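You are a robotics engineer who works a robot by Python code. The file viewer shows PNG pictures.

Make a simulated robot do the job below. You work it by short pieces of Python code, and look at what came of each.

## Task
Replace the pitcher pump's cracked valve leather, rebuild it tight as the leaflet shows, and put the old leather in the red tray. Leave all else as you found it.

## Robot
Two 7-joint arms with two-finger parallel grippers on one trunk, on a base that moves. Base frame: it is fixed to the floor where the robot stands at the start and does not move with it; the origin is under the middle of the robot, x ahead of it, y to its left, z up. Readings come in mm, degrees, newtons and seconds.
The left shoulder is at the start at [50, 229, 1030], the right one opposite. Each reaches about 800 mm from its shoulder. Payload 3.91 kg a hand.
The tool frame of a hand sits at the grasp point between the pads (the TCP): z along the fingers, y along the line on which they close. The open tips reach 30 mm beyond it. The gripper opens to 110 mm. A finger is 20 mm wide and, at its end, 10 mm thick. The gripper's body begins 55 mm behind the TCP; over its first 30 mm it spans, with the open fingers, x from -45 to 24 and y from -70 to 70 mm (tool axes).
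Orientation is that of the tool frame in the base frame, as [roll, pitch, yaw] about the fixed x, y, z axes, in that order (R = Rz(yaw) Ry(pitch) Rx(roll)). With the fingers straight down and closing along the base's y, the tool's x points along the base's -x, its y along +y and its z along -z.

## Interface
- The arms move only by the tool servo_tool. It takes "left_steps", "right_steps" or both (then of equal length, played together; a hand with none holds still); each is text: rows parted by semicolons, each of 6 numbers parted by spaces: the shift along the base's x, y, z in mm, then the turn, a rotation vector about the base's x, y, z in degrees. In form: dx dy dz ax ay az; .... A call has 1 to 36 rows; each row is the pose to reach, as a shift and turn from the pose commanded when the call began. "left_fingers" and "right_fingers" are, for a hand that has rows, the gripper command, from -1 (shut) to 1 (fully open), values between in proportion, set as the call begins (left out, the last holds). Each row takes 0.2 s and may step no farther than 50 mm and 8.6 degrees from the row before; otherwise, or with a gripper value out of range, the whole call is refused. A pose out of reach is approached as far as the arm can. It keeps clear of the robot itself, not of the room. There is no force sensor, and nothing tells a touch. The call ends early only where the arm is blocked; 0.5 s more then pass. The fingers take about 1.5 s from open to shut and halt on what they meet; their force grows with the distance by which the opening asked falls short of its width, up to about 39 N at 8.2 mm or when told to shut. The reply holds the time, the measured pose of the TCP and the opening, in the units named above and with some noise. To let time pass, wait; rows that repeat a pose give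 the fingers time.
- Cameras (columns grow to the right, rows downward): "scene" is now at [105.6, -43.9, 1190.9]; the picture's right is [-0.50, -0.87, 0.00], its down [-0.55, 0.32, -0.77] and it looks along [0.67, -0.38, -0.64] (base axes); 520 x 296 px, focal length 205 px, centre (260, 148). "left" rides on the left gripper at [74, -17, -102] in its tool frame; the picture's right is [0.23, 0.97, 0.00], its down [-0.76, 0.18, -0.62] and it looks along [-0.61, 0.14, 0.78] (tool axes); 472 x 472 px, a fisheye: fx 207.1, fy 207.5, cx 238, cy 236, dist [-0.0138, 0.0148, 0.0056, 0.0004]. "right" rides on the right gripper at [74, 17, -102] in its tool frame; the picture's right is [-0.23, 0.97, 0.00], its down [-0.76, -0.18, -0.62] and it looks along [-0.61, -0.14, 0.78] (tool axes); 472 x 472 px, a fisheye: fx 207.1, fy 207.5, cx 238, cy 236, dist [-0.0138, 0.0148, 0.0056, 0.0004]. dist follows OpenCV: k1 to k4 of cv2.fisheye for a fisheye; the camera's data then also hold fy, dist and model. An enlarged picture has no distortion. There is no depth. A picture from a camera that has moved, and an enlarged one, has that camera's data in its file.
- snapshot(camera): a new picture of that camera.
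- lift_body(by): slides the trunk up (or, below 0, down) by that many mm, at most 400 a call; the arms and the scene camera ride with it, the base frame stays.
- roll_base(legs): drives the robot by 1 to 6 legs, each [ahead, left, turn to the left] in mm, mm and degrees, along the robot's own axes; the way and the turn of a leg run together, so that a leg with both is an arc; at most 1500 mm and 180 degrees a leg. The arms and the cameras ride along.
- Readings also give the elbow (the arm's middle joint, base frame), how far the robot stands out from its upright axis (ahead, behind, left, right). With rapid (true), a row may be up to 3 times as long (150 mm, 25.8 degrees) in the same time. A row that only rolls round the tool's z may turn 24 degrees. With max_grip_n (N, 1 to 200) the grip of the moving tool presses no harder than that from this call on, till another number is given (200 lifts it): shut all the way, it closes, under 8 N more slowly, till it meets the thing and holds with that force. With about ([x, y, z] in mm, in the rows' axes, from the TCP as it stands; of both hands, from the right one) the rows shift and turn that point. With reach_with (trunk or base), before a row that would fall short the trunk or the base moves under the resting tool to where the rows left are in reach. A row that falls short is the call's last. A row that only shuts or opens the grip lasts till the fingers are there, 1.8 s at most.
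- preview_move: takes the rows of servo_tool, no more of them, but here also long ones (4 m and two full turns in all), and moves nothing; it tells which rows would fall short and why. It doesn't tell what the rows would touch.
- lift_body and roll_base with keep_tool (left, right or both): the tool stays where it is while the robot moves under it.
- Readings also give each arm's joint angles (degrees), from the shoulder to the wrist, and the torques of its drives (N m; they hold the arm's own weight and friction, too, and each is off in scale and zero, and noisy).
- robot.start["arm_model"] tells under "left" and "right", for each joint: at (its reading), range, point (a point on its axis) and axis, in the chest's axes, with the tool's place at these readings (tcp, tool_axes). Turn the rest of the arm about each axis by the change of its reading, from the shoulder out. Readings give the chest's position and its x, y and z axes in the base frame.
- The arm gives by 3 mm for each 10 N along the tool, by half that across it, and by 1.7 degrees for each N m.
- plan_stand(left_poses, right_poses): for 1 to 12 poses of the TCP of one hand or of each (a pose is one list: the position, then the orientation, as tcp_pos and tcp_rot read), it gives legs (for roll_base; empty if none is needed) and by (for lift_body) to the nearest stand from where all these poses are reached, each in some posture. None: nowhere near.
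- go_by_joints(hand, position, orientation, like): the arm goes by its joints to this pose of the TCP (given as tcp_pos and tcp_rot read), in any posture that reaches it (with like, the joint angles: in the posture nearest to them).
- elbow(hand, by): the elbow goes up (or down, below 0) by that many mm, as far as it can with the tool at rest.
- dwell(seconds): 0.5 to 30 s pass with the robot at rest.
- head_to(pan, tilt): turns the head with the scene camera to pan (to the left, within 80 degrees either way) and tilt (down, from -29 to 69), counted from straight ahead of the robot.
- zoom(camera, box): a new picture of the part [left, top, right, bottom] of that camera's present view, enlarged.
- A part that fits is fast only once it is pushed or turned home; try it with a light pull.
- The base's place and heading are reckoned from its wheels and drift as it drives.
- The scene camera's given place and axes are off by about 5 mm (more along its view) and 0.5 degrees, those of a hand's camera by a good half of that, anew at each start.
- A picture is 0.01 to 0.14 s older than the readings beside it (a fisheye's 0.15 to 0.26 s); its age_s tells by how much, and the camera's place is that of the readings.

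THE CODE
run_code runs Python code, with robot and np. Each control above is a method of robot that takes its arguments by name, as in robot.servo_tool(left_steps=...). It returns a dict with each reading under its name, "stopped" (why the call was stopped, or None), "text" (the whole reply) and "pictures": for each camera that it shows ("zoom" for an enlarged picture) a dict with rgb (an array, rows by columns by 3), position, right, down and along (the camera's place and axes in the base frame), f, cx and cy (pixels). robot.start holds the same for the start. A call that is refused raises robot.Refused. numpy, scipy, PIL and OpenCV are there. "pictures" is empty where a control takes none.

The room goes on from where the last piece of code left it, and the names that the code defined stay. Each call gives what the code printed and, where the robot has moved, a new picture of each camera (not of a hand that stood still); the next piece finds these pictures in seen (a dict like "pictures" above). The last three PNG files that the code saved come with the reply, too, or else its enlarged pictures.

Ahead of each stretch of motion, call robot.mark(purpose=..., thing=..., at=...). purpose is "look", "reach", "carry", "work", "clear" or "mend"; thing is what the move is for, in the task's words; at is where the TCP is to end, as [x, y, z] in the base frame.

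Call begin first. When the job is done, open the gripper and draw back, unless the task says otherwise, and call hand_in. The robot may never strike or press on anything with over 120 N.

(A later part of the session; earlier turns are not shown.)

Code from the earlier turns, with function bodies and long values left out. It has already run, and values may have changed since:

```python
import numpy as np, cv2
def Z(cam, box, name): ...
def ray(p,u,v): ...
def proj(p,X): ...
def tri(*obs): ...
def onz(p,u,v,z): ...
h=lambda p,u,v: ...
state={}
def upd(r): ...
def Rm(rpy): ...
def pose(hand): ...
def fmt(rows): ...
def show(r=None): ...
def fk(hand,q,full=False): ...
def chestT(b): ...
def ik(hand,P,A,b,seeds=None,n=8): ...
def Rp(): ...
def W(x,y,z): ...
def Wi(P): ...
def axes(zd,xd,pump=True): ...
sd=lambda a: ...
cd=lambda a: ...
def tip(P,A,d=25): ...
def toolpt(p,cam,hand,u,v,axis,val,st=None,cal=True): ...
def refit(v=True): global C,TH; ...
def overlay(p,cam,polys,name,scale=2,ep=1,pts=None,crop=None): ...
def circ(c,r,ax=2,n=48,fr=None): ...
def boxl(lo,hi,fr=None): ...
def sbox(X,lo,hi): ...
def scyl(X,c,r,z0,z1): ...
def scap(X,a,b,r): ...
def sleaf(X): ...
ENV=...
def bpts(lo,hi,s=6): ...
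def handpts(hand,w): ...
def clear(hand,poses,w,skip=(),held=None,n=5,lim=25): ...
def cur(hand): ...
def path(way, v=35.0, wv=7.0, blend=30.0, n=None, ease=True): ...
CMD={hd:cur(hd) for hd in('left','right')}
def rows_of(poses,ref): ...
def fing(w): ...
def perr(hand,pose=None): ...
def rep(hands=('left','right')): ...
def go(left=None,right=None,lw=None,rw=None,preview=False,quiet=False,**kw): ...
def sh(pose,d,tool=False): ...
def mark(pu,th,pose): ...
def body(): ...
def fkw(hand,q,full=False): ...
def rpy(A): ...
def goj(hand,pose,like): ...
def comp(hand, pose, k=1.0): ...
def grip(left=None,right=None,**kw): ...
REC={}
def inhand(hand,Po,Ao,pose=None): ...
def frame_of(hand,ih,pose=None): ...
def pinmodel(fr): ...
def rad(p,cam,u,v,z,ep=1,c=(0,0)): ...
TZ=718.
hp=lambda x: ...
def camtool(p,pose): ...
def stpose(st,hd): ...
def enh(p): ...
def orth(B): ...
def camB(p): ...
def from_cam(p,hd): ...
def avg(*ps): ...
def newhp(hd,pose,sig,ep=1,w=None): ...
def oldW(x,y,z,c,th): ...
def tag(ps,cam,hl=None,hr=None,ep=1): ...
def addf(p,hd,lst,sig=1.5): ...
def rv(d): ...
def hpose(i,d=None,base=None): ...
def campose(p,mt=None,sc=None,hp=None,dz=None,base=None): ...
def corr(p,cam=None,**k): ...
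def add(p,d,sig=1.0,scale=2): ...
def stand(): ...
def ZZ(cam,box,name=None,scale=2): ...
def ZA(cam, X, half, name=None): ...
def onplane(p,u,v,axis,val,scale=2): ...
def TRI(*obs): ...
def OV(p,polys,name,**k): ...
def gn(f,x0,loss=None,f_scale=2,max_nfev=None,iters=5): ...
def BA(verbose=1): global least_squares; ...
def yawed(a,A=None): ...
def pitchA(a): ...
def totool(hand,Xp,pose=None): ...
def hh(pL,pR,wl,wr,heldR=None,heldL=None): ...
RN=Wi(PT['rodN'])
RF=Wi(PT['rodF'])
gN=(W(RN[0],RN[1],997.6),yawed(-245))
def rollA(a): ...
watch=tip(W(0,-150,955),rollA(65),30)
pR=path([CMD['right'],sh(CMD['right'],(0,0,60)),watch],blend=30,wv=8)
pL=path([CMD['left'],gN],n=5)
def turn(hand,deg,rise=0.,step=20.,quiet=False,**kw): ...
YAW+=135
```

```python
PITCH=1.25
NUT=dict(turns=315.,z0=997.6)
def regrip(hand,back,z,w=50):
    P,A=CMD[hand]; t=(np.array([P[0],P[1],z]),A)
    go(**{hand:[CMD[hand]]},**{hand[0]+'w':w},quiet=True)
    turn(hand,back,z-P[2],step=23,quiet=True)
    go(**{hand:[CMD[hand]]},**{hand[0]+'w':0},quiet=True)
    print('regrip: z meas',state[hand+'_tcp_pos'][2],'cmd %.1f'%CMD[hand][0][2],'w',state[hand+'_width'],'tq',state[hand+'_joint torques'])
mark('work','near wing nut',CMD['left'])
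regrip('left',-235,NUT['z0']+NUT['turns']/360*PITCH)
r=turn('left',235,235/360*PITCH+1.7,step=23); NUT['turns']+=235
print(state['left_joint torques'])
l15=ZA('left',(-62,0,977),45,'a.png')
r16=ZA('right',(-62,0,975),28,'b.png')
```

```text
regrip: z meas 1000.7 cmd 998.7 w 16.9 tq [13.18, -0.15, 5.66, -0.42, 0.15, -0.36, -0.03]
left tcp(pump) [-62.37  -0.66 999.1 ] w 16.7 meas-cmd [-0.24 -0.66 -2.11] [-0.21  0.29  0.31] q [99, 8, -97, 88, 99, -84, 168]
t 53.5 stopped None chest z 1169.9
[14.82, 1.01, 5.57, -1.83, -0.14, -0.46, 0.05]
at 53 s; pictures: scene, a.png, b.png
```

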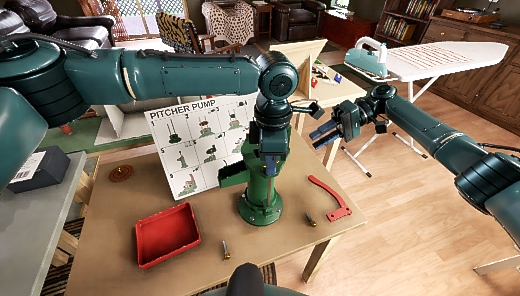

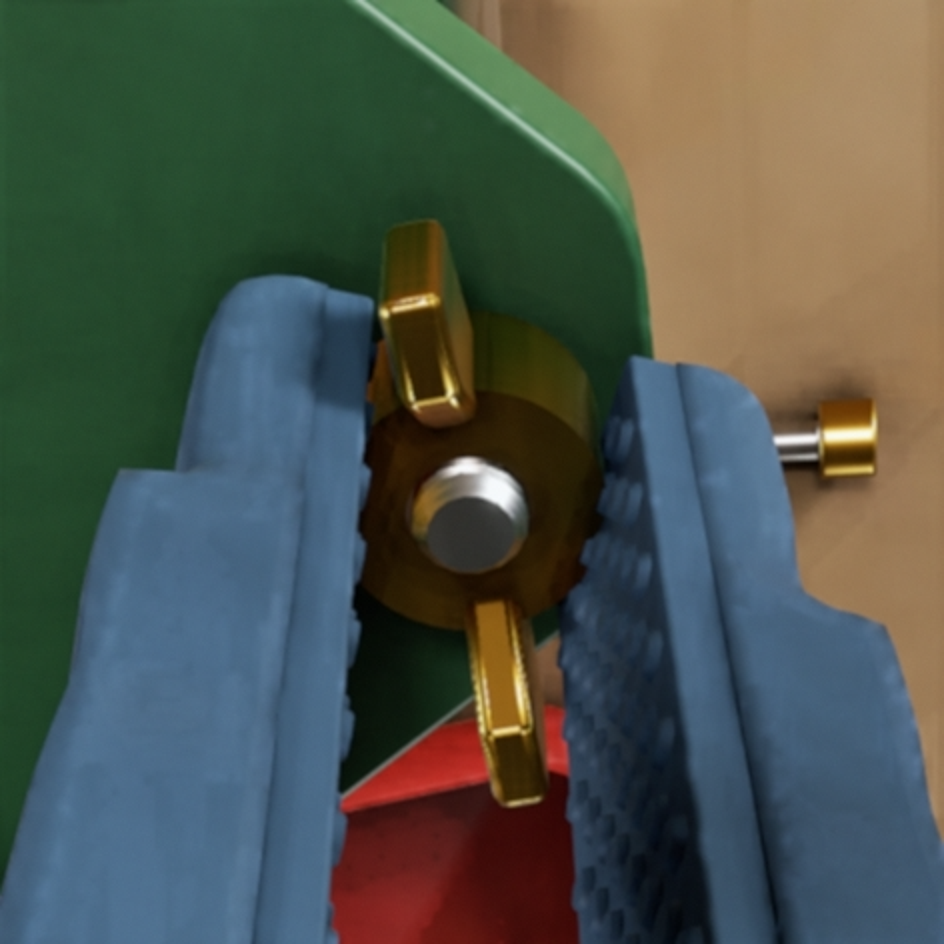

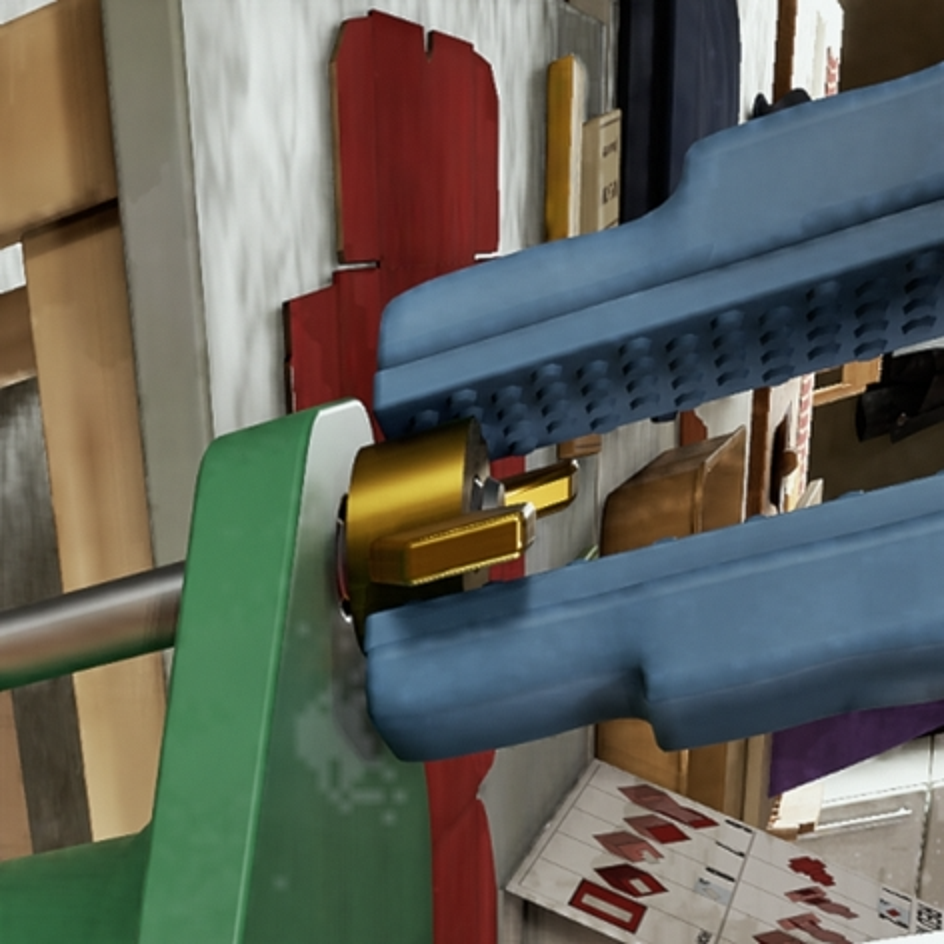

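```python
regrip('left',-300,NUT['z0']+NUT['turns']/360*PITCH)
r=turn('left',300,300/360*PITCH+1.7,step=23); NUT['turns']+=300
print(state['left_joint torques'])
l15=ZA('left',(-62,0,977),45,'a.png')
r16=ZA('right',(-62,0,975),28,'b.png')
```

```text
regrip: z meas 999.7 cmd 999.5 w 17.3 tq [13.2, -0.91, 5.65, -0.3, 0.04, -0.1, 0.08]
left tcp(pump) [ -62.75   -0.81 1001.6 ] w 17.3 meas-cmd [-0.62 -0.81 -0.65] [-0.09  0.03  0.31] q [99, 7, -97, 88, 99, -85, 168]
t 62.2 stopped None chest z 1170.1
[14.48, -0.16, 6.44, -1.23, 0.12, -0.1, 0.09]
at 62 s; pictures: scene, a.png, b.png
```

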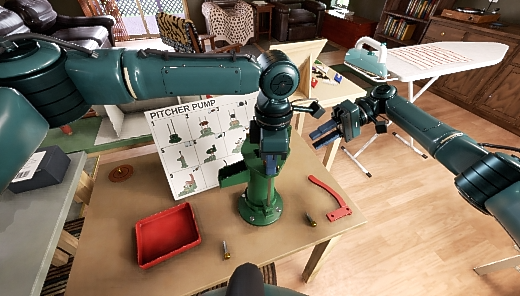

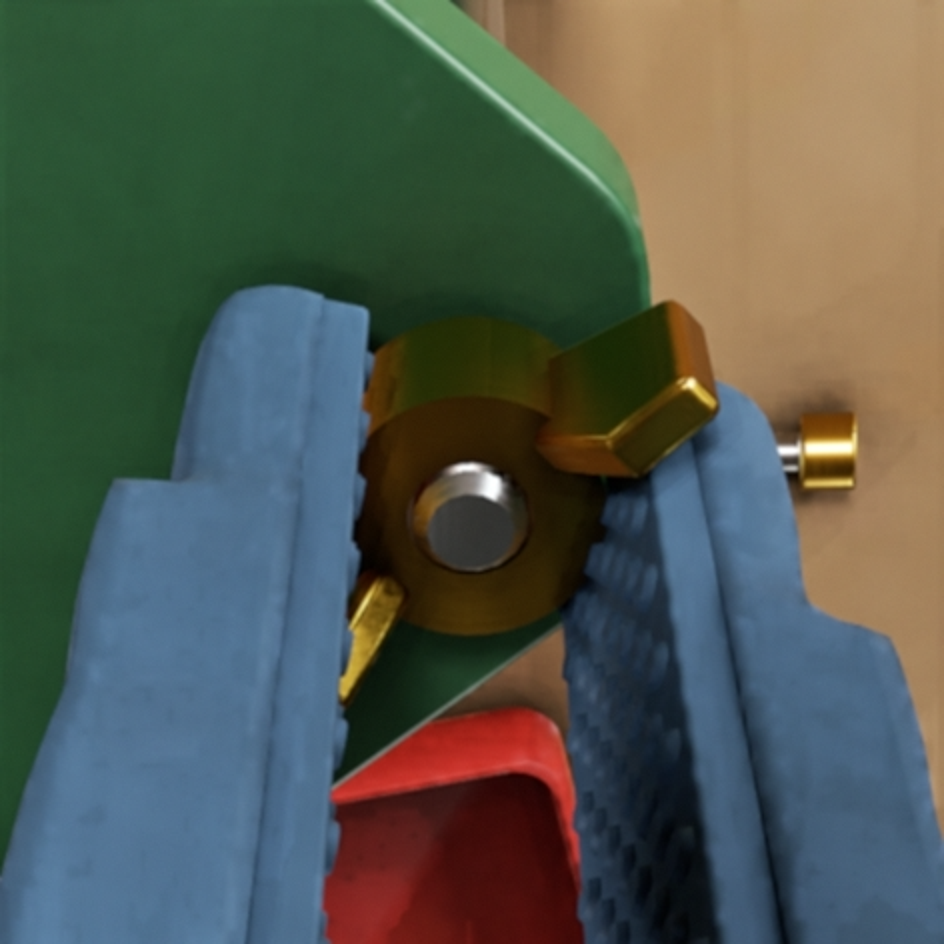

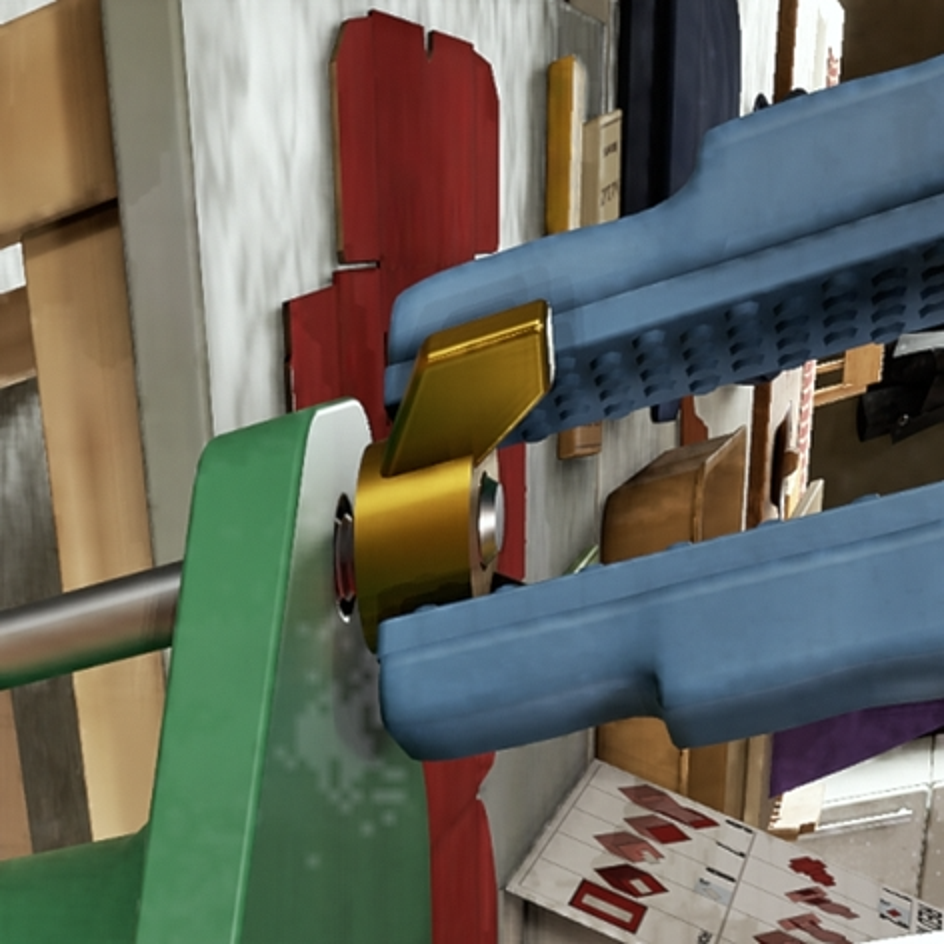

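```python
regrip('left',-238,NUT['z0']+NUT['turns']/360*PITCH)
r=turn('left',238,238/360*PITCH+1.7,step=23); NUT['turns']+=238
print(state['left_joint torques'],NUT)
l15=ZA('left',(-62,0,977),45,'a.png')
r16=ZA('right',(-62,0,975),28,'b.png')
```

```text
regrip: z meas 1000.9 cmd 1000.6 w 16.7 tq [13.2, -1.11, 5.71, -0.8, 0.03, -0.2, 0.09]
left tcp(pump) [ -61.99   -0.41 1001.  ] w 16.5 meas-cmd [ 0.13 -0.41 -2.08] [ 0.06 -0.13  0.21] q [98, 7, -96, 88, 98, -86, 168]
t 69.3 stopped None chest z 1170.7
[15.87, 0.41, 7.07, -1.34, 0.13, -0.07, 0.07] {'turns': 1088.0, 'z0': 997.6}
at 69 s; pictures: scene, a.png, b.png
```

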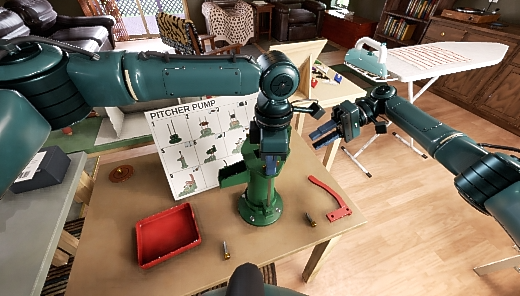

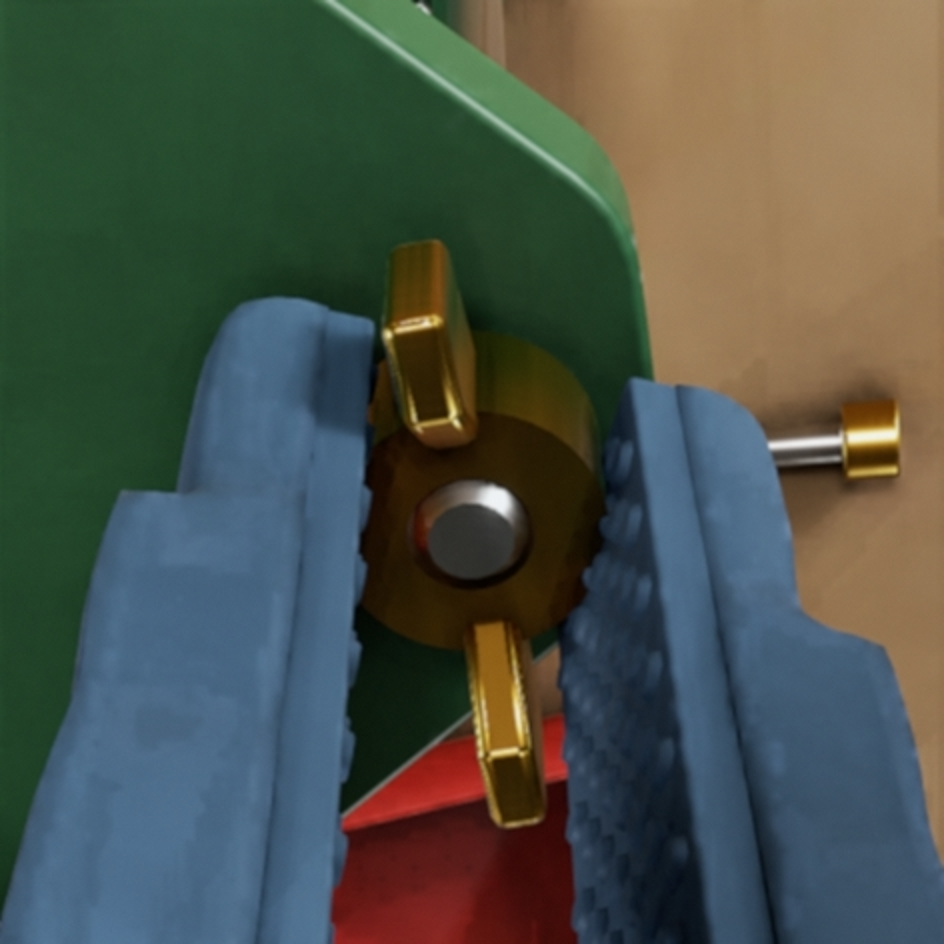

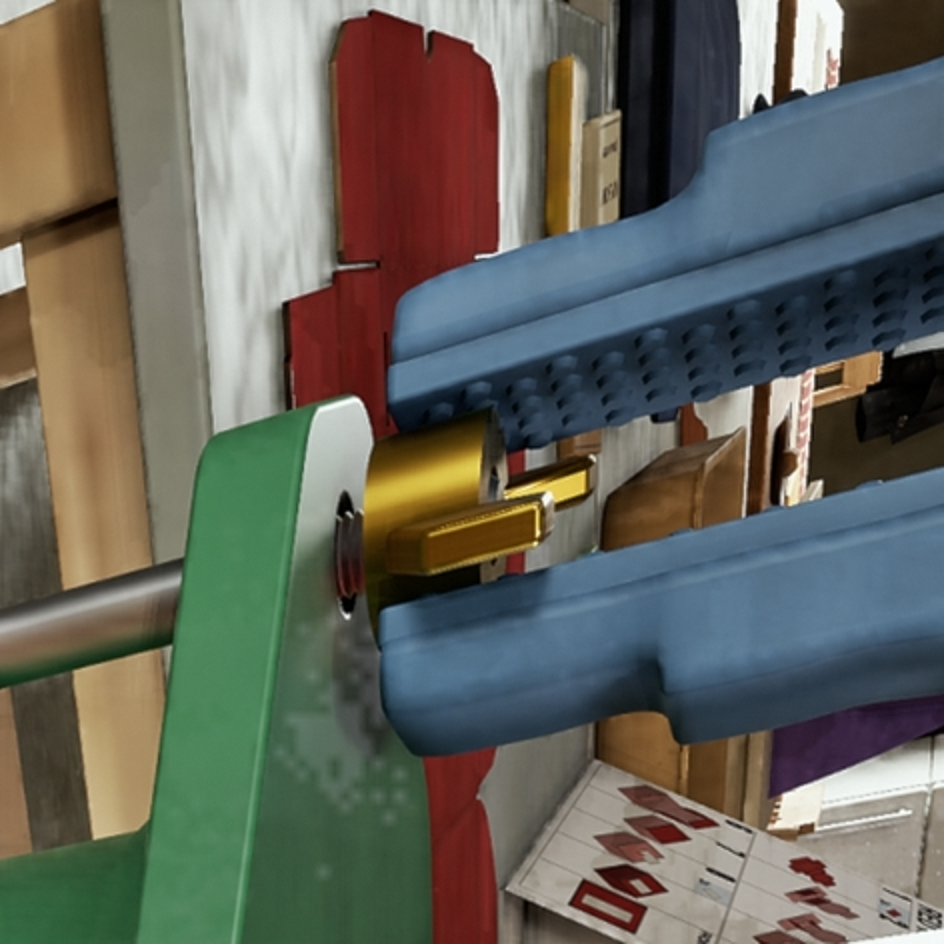

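```python
regrip('left',-303,NUT['z0']+NUT['turns']/360*PITCH)
r=turn('left',303,303/360*PITCH+1.7,step=23); NUT['turns']+=303
print(state['left_joint torques'],NUT)
l15=ZA('left',(-62,0,978),45,'a.png')
r16=ZA('right',(-62,0,975),28,'b.png')
```

```text
regrip: z meas 1001.0 cmd 1001.4 w 17.3 tq [14.11, -0.71, 5.59, -0.8, -0.04, -0.24, 0.01]
left tcp(pump) [ -61.04   -0.8  1002.7 ] w 17.2 meas-cmd [ 1.09 -0.8  -1.43] [0.22 0.03 0.21] q [98, 7, -96, 88, 98, -85, 168]
t 77.7 stopped None chest z 1171.4
[15.98, -1.13, 7.85, -1.22, 0.18, 0.51, 0.06] {'turns': 1391.0, 'z0': 997.6}
at 78 s; pictures: scene, a.png, b.png
```

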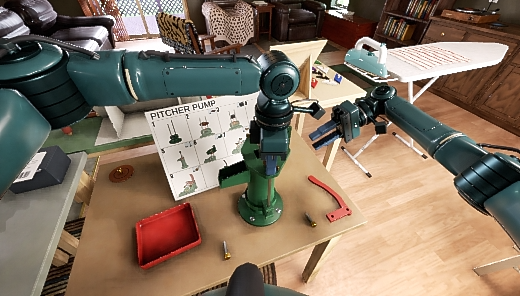

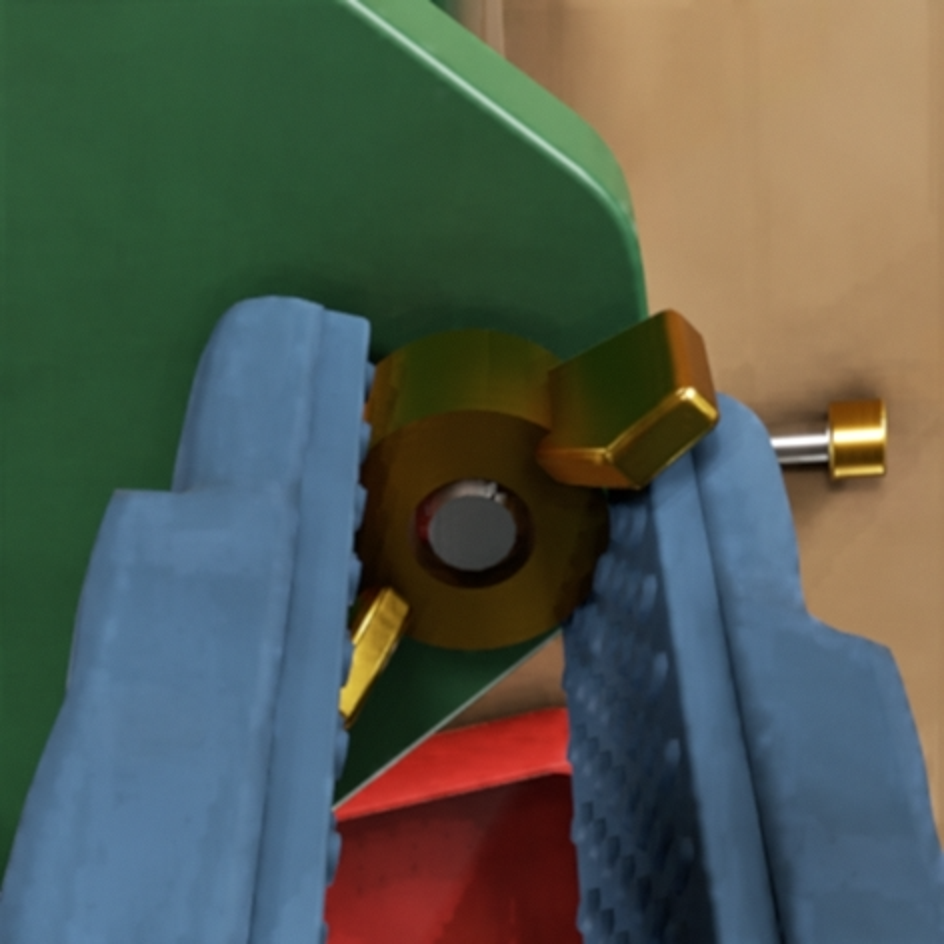

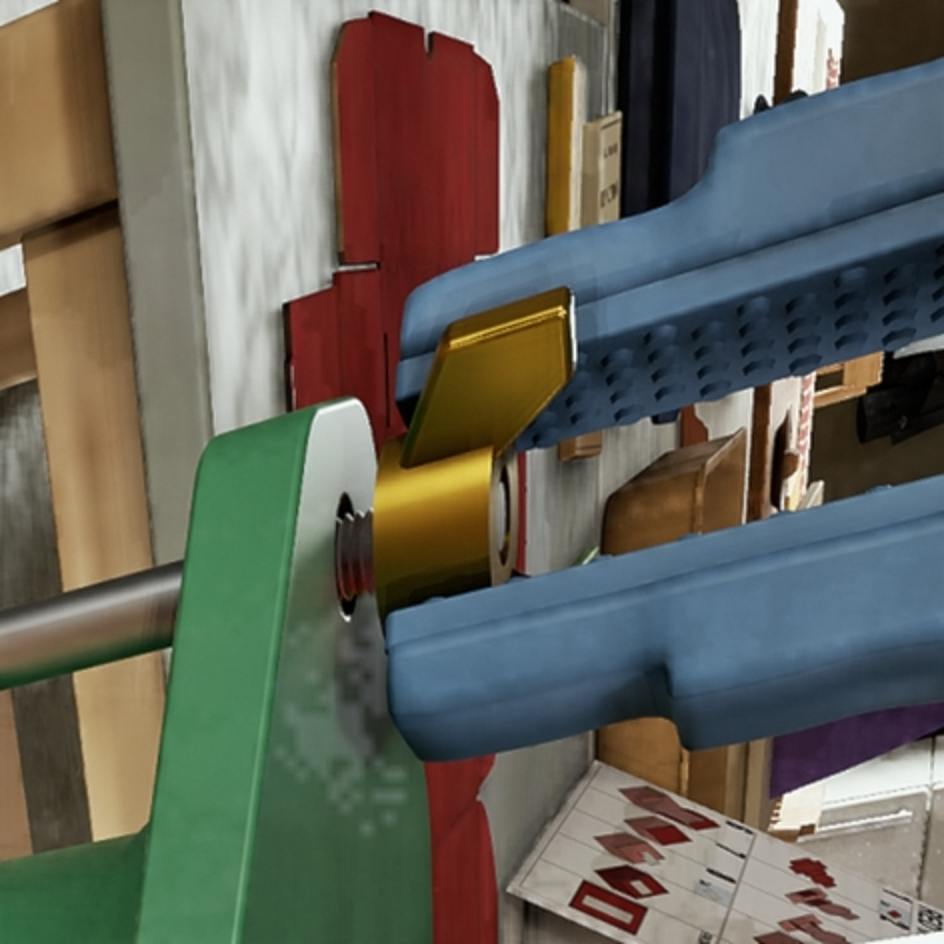

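```python
def yaw_of(hand):
    x=Rp().T@CMD[hand][1][:,0]; return (np.degrees(np.arctan2(x[1],x[0]))-180+180)%360-180
def spin_rows(hand,rod,a0,deg,tipz0,rc=20.,side=-1,w=50,step=30.,A=None):
    A=CMD[hand][1] if A is None else A; off=A[:,1]*side*(w/2+5)
    n=int(np.ceil(abs(deg)/step))+1; sp=np.ones(n); sp[0]=sp[-1]=.5; s=np.cumsum(sp)/sp.sum()
    f=lambda t:(W(rod[0]+rc*cd(a0+deg*t),rod[1]+rc*sd(a0+deg*t),tipz0+30+deg*t/360*PITCH)-off,A)
    return f(0),[f(t) for t in s]
print(yaw_of('left'))
rise=NUT['turns']/360*PITCH
p0,sp=spin_rows('left',RN,-20,1080,979.8+rise)
print(len(sp),clear('left',sp,50,skip=('nutN',)),hh(sp,[CMD['right']],50,34))
mark('work','near wing nut',sp[-1])
grip(50,None,quiet=True)
r=go(path([CMD['left'],(np.r_[CMD['left'][0][:2],p0[0][2]-2],p0[1]),p0],n=3,ease=False,blend=3)+sp[:33],None)
l15=ZA('left',(-62,0,985),45,'a.png')
r16=ZA('right',(-62,0,980),28,'b.png')
```

```text
70.0
37 [('finger/rods', 6.6, 2), ('finger/clevis', 16.2, 0), ('finger/cap', 19.7, 0)] (np.float64(114.5), 10)
left tcp(pump) [-102.31   -5.21 1018.4 ] w 50.4 meas-cmd [-0.52  0.91  0.38] [0.03 0.09 0.11] q [114, 3, -109, 93, 114, -73, 170]
t 86.0 stopped None chest z 1171.1
at 86 s; pictures: scene, left, a.png, b.png
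```

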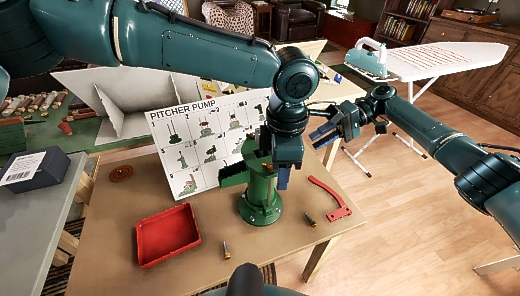

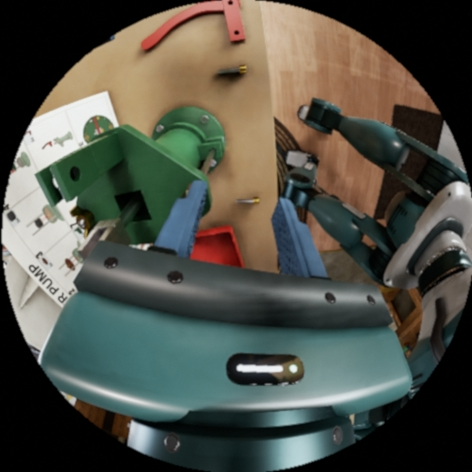

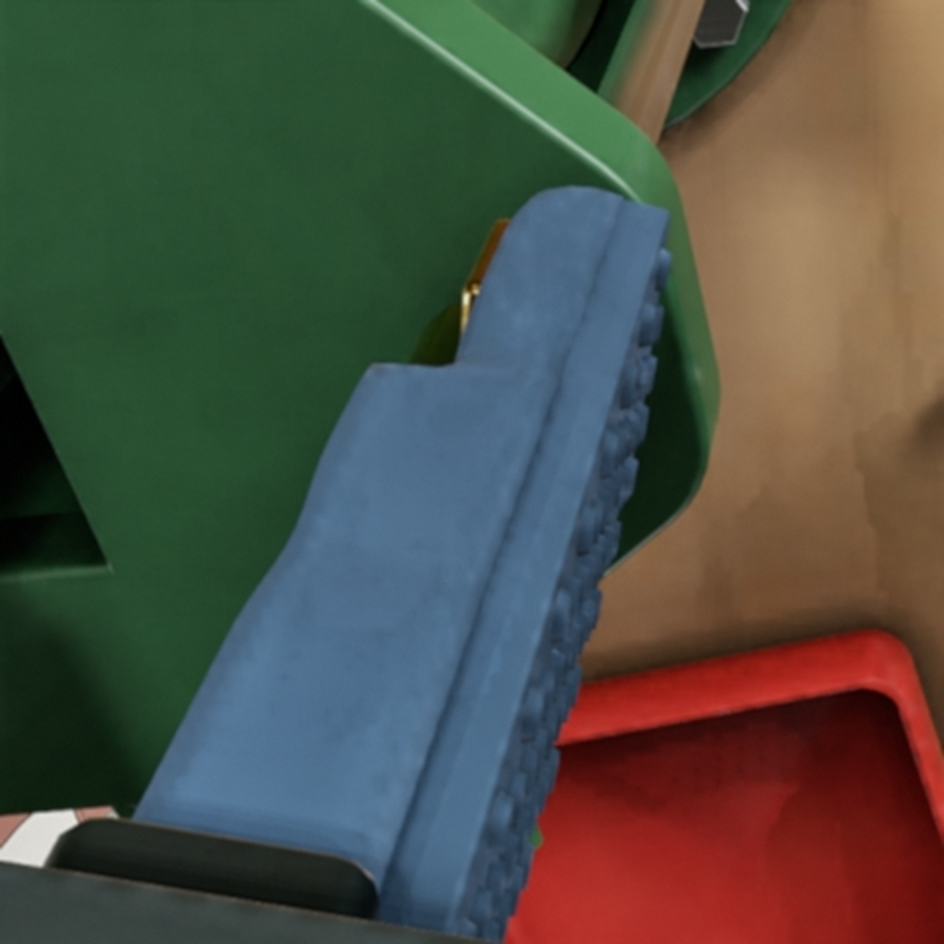

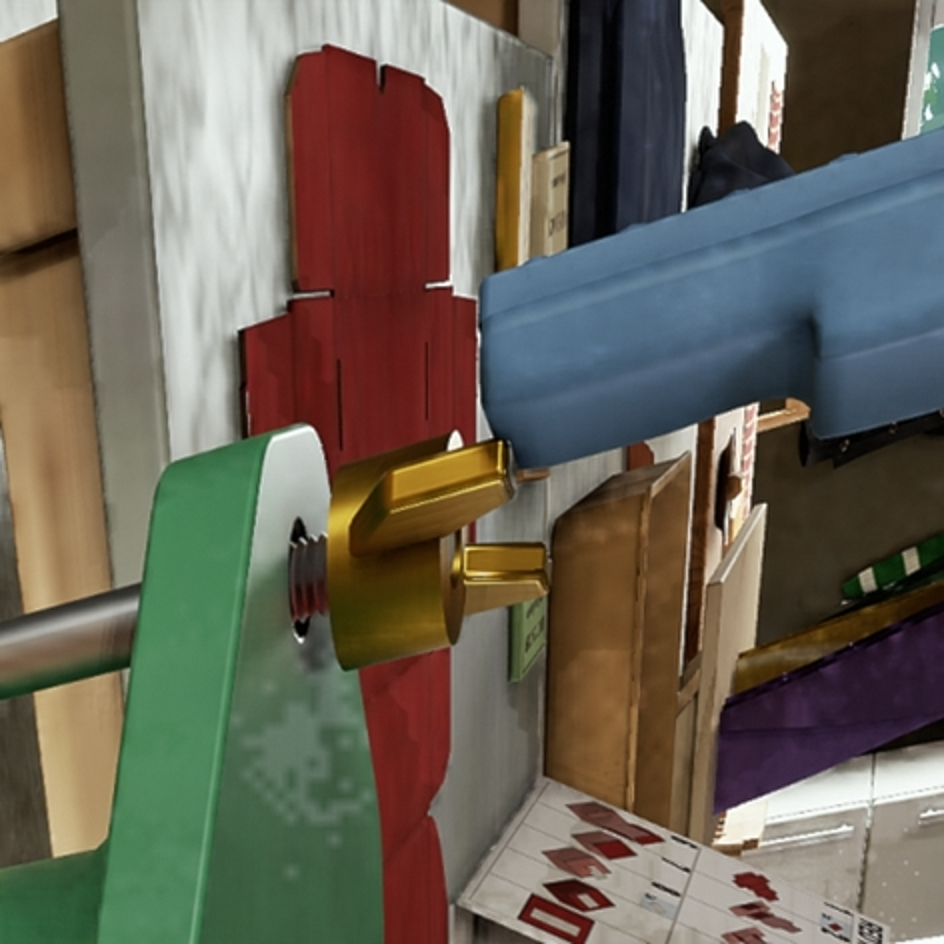

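```python
w1=onplane(r16,512,466,2,991); print('wing',w1-RN, 'hub bottom',onplane(r16,330,560,1,-9.3),'top',onplane(r16,440,560,1,-9.3))
print('prev hub bottom: 5.0 expected; cap top',onplane(r16,300,580,1,0))
gN2=(W(RN[0],RN[1],1002.6),CMD['left'][1])
p=path([CMD['left'],sh(CMD['left'],(0,0,9)),sh(gN2,(0,0,24)),gN2],blend=6,v=14)
mark('reach','near wing nut',gN2)
go(p,None,lw=40)
grip(0,None)
t=sh(gN2,(0,0,3)); mark('work','near wing nut',t)
go(path([gN2,t],n=2),None)
print(state['left_joint torques'])
l15=ZA('left',(-62,0,982),45,'a.png')
r17=ZA('right',(-62,0,980),28,'b.png')
```

```text
wing [ -5.6 -10.8   9.1] hub bottom [-63.9  -9.3 971.9] top [-61.4  -9.3 983.6]
prev hub bottom: 5.0 expected; cap top [-62.3   0.  966.5]
left tcp(pump) [ -61.25   -0.72 1002.3 ] w 40.0 meas-cmd [ 0.88 -0.72 -0.3 ] [0.03 0.09 0.11] q [111, 4, -111, 88, 113, -72, 164]
t 88.0 stopped None chest z 1171.4
left tcp(pump) [ -61.58   -1.27 1002.1 ] w 17.4 meas-cmd [ 0.54 -1.27 -0.5 ] [0.03 0.09 0.11] q [111, 4, -111, 88, 113, -72, 164]
t 88.8 stopped None chest z 1171.4
left tcp(pump) [ -62.76    0.1  1005.8 ] w 17.4 meas-cmd [-0.64  0.1   0.2 ] [0.03 0.09 0.11] q [111, 4, -111, 88, 113, -73, 164]
t 89.5 stopped None chest z 1171.4
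[13.72, 1.2, 5.12, -2.5, 0.09, -0.08, -0.01]
at 90 s; pictures: scene, left, a.png, b.png
```

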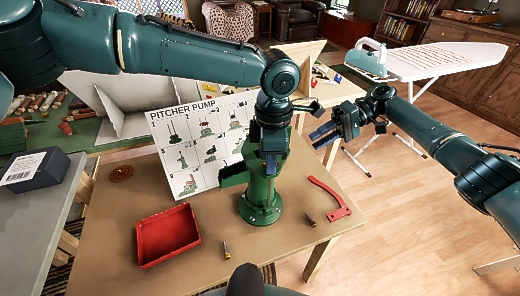

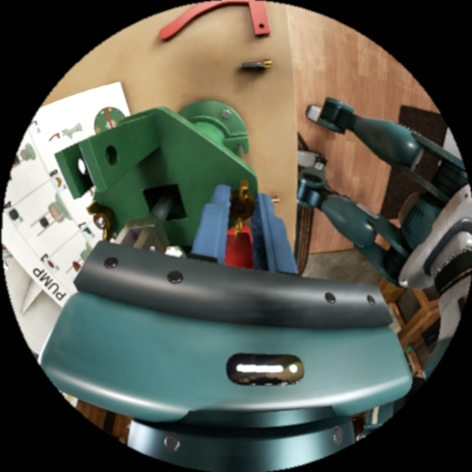

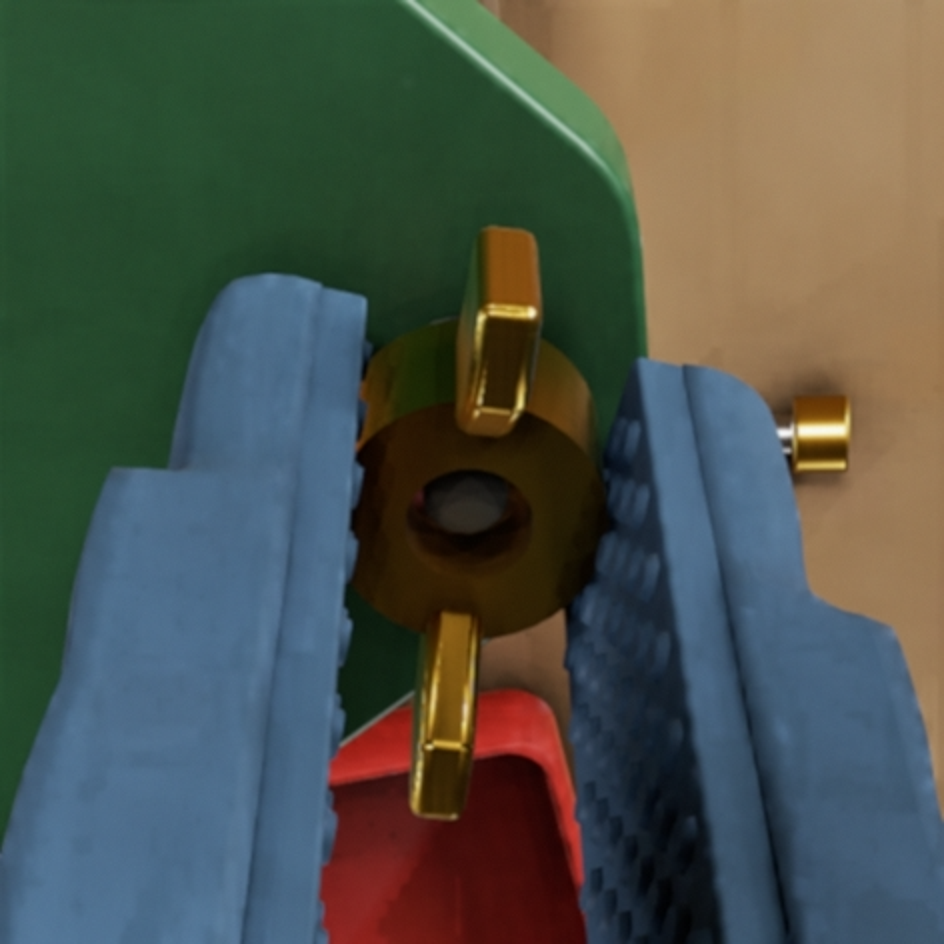

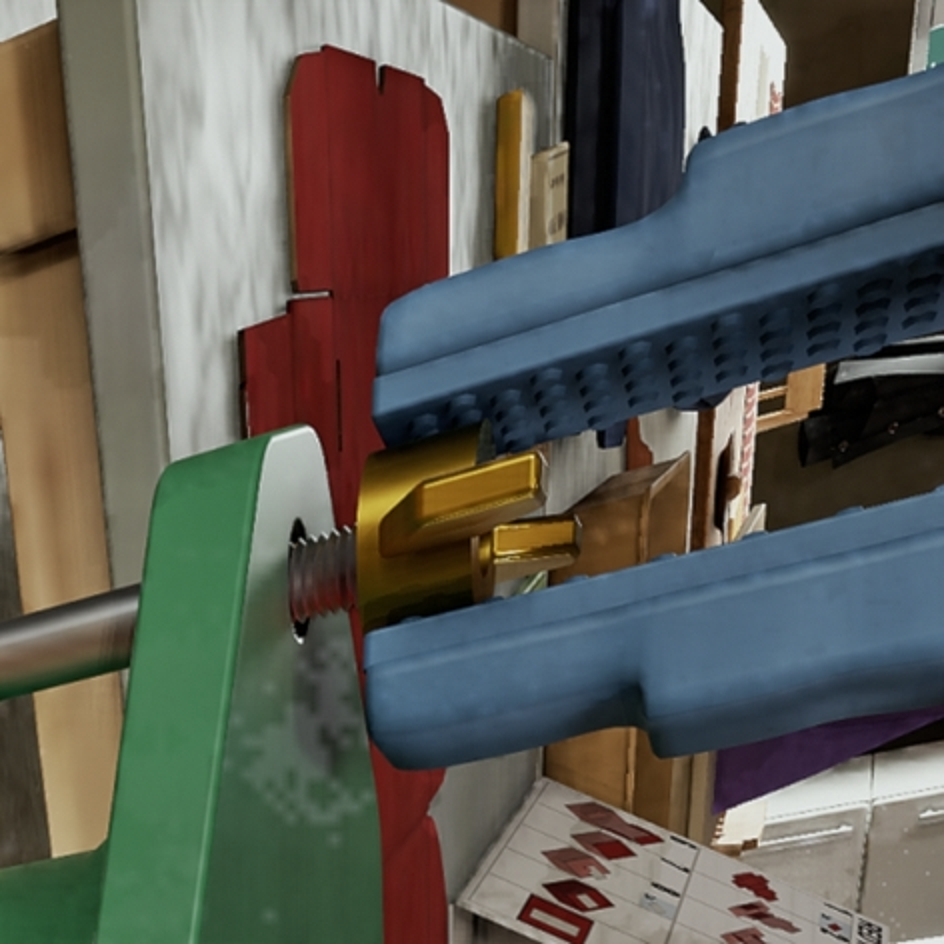

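```python
del ENV['nutN']
HELD_N=np.vstack([bpts((-9,-9,19.4),(9,9,31.4),4),bpts((-20,-4,11),(20,4,26),4)])
dN1=(W(-130,215,TZ+31.7),yawed(-10))
p=path([CMD['left'],sh(CMD['left'],(0,0,28)),(W(-125,130,1010),yawed(35)),sh(dN1,(0,0,90)),sh(dN1,(0,0,8))],blend=20,wv=8)
p+=path([p[-1],dN1],n=3,ease=False)
print(len(p),clear('left',p,18,held=HELD_N))
go(p,None,preview=True)
mark('carry','near wing nut',dN1)
go(p,None)
l16=ZA('left',(-130,215,TZ+10),45,'a.png')
mark('clear','near wing nut',dN1)
grip(32,None)
REC['nut1_down']=CMD['left']
l17=ZA('left',(-130,215,TZ+10),45,'b.png')
```

```text
19 [('held/table', 0.3, 18), ('finger/table', 1.7, 18), ('held/rods', 4.7, 0), ('finger/rods', 7.8, 0), ('held/cap', 20.7, 0)]
19 rows: every row is in reach
left tcp(pump) [-129.93  214.56  750.6 ] w 17.4 meas-cmd [ 0.07 -0.44  0.9 ] [0.02 0.1  0.21] q [79, 34, -127, 118, 58, -58, 104]
t 93.6 stopped None chest z 1171.1
left tcp(pump) [-129.8   214.37  750.1 ] w 32.6 meas-cmd [ 0.2  -0.63  0.4 ] [0.12 0.08 0.21] q [79, 34, -127, 118, 58, -58, 104]
t 94.2 stopped None chest z 1171.0
at 94 s; pictures: scene, left, a.png, b.png
```

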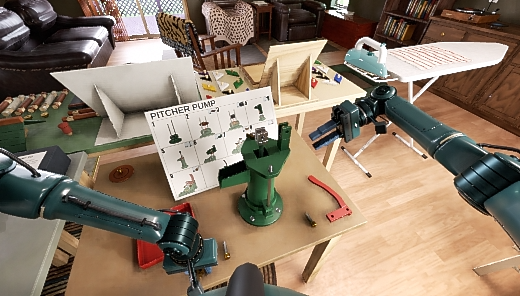

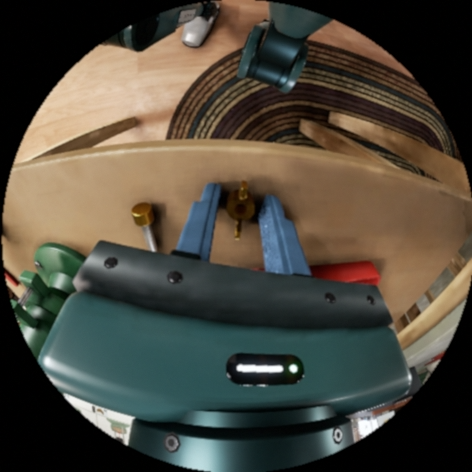

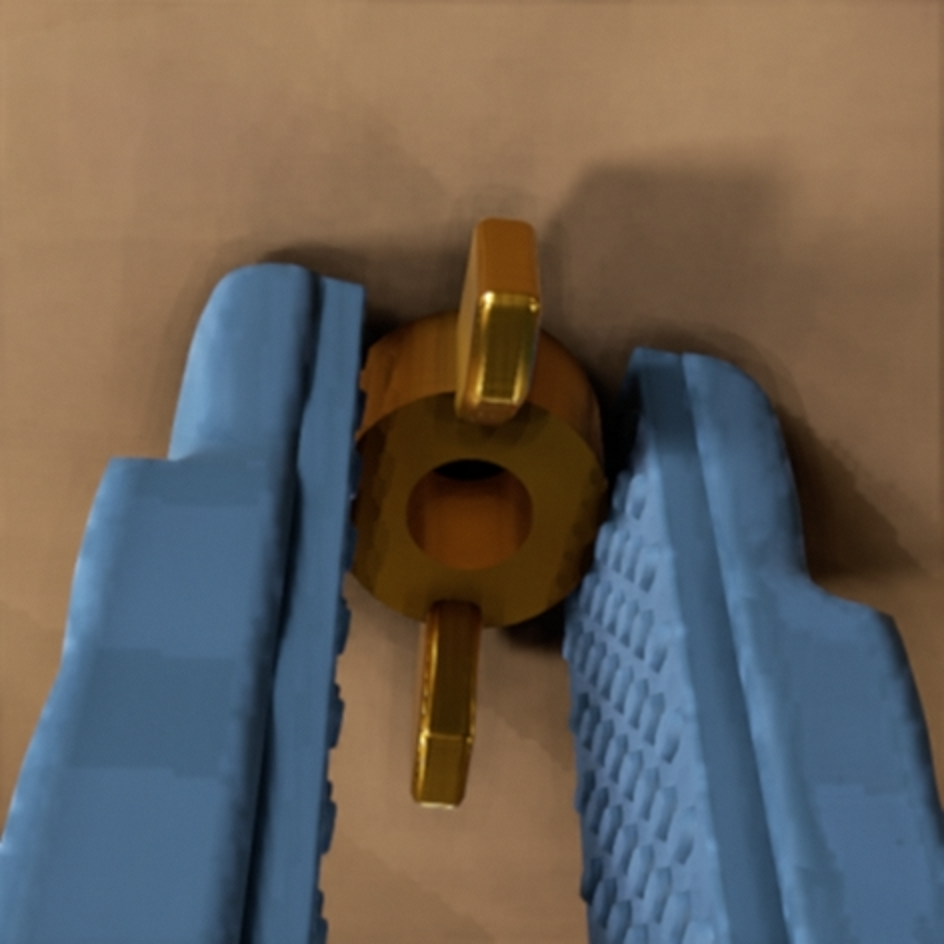

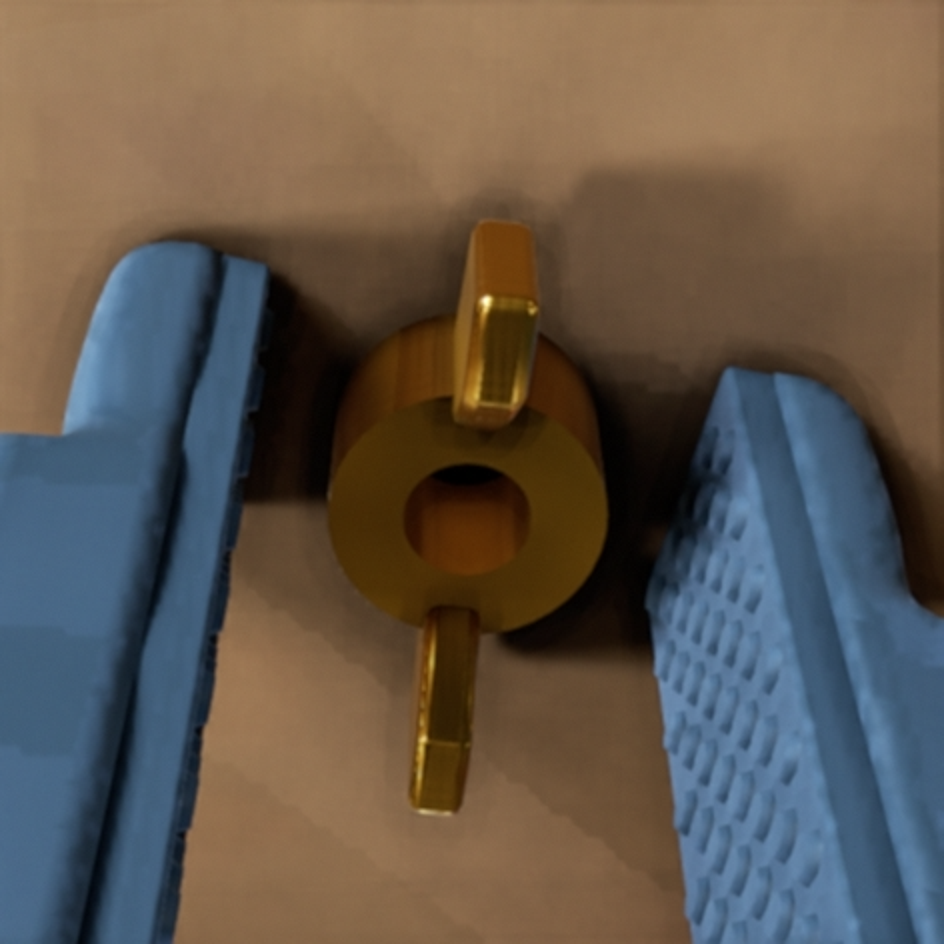

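```python
ENV['nut1']=lambda X:scyl(X,(-130,215),21,TZ,TZ+22)
gF=(W(RF[0],RF[1],997.6),yawed(-90))
p=path([CMD['left'],sh(CMD['left'],(0,0,60)),(W(-105,190,1020),yawed(-45)),(W(45,90,1055),yawed(-85)),sh(gF,(0,0,50)),sh(gF,(0,0,28))],blend=25,wv=8)
print(len(p),clear('left',p+[gF],32,skip=('nut1',),n=7,lim=40))
go(p+[gF],None,preview=True)
mark('reach','far wing nut',gF)
go(p,None)
l18=ZA('left',(62,0,975),45,'a.png')
r18=ZA('right',(62,0,975),24,'b.png')
```

```text
19 [('finger/nutF', -5.2, 19), ('finger/cap', 2.6, 19), ('finger/rods', 11.8, 19), ('finger/table', 13.5, 0), ('finger/barrel', 14.6, 19), ('body/clevis', 15.6, 19), ('body/post', 15.9, 19)]
20 rows: every row is in reach
left tcp(pump) [  62.24   -1.62 1024.9 ] w 32.6 meas-cmd [ 0.12 -1.62 -0.7 ] [0.2  0.   0.01] q [100, 3, -100, 58, 104, -88, -18]
t 98.4 stopped None chest z 1173.2
at 98 s; pictures: scene, left, a.png, b.png
```

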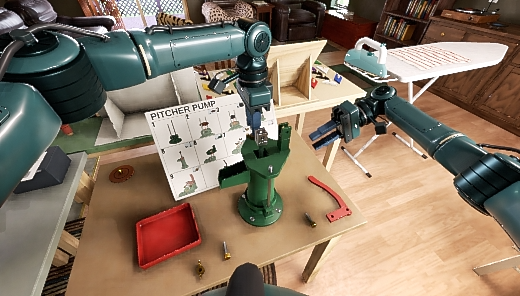

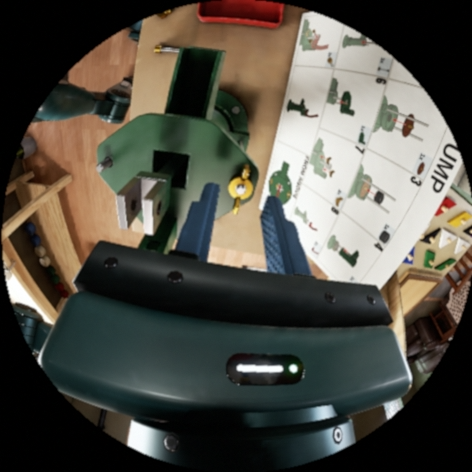

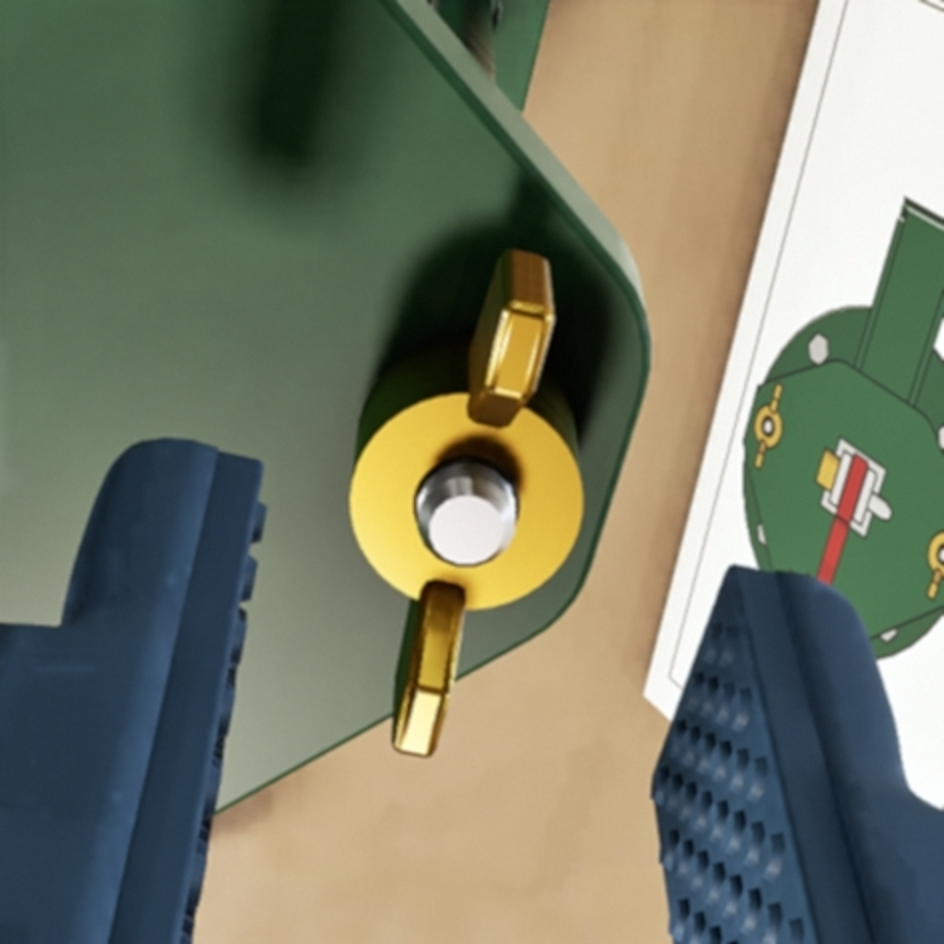

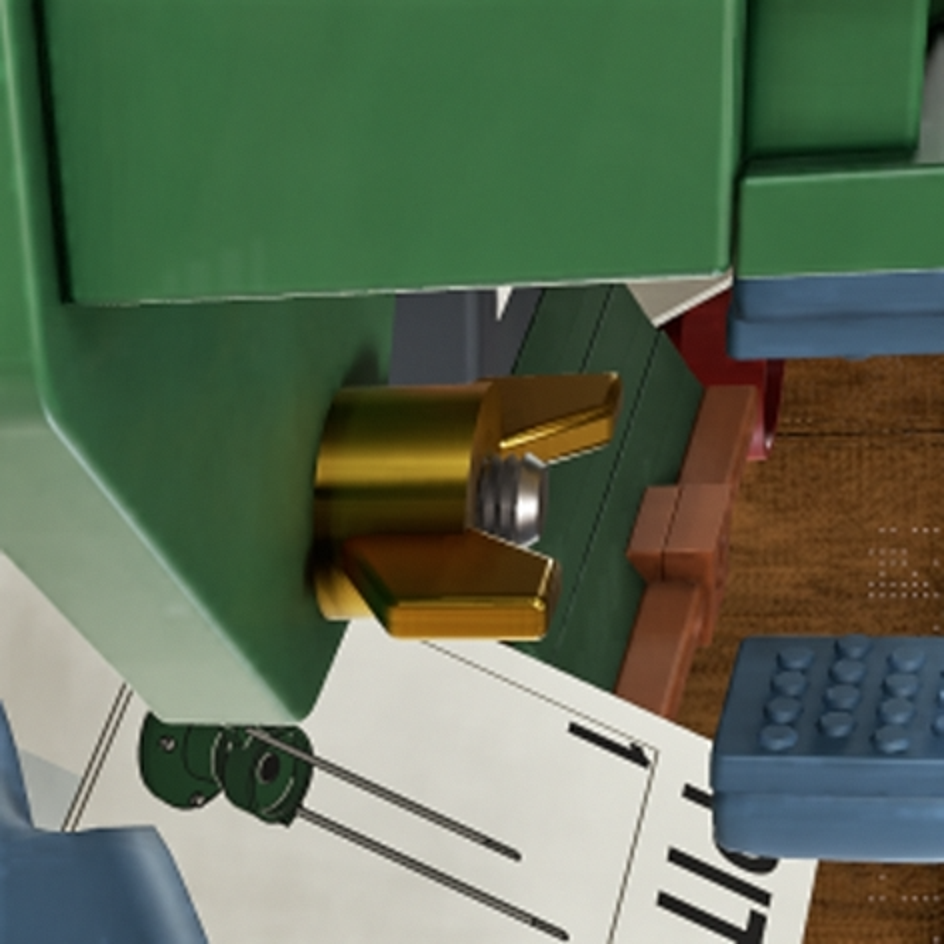

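```python
print('rodF',onplane(l18,468,530,2,981.8))
RFm=onplane(l18,468,530,2,981.8); add(l18,dict(rodF=(468,530)),1.5)
gF=(W((RF[0]+RFm[0])/2,(RF[1]+RFm[1])/2,997.8),yawed(-90)); RFc=Wi(gF[0])
def lead(a,yaw,rc=20.,sgn=1):
    cs=np.array([[x,y] for x in(-10,10) for y in(-5,5)],float)@rv([0,0,yaw])[:2,:2].T+rc*np.array([cd(a),sd(a)])
    ang=(np.degrees(np.arctan2(cs[:,1],cs[:,0]))-a+180)%360-180; r=np.hypot(*cs.T)
    return a+sgn*np.max(sgn*ang+np.degrees(np.arcsin(2/np.minimum(r,20))))
aa=np.arange(-80,0,1.); aend=aa[np.argmin([abs(lead(a,10)-10) for a in aa])]; print(aend)
def spin_rows(A,rod,a0,deg,zf,rc=20.,side=-1,w=50,step=30.):
    off=A[:,1]*side*(w/2+5)
    n=int(np.ceil(abs(deg)/step))+1; sp=np.ones(n); sp[0]=sp[-1]=.5; s=np.cumsum(sp)/sp.sum()
    f=lambda t:(W(rod[0]+rc*cd(a0+deg*t),rod[1]+rc*sd(a0+deg*t),zf(deg*t)+30)-off,A)
    return f(0),[f(t) for t in s]
p0,sp=spin_rows(yawed(10),RFc,-80,aend+80+1440,lambda d:979.9+min(5,(d+50)/360*PITCH))
print(len(sp),clear('left',sp,50,skip=('nutF',),lim=60),hh(sp,[CMD['right']],50,34))
go([gF]+[(gF[0],yawed(a)) for a in(-70,-50,-30,-10,10)]+[p0]+sp[:16],None,preview=True)
```

```text
rodF [ 61.7   1.4 981.8]
-13.0
52 [('finger/rods', 4.5, 14), ('finger/cap', 15.1, 0), ('finger/clevis', 20.0, 45), ('finger/barrel', 27.8, 7), ('body/clevis', 29.4, 9)] (np.float64(117.9), 11)
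23 rows: every row is in reach
at 98 s; pictures: scene
```

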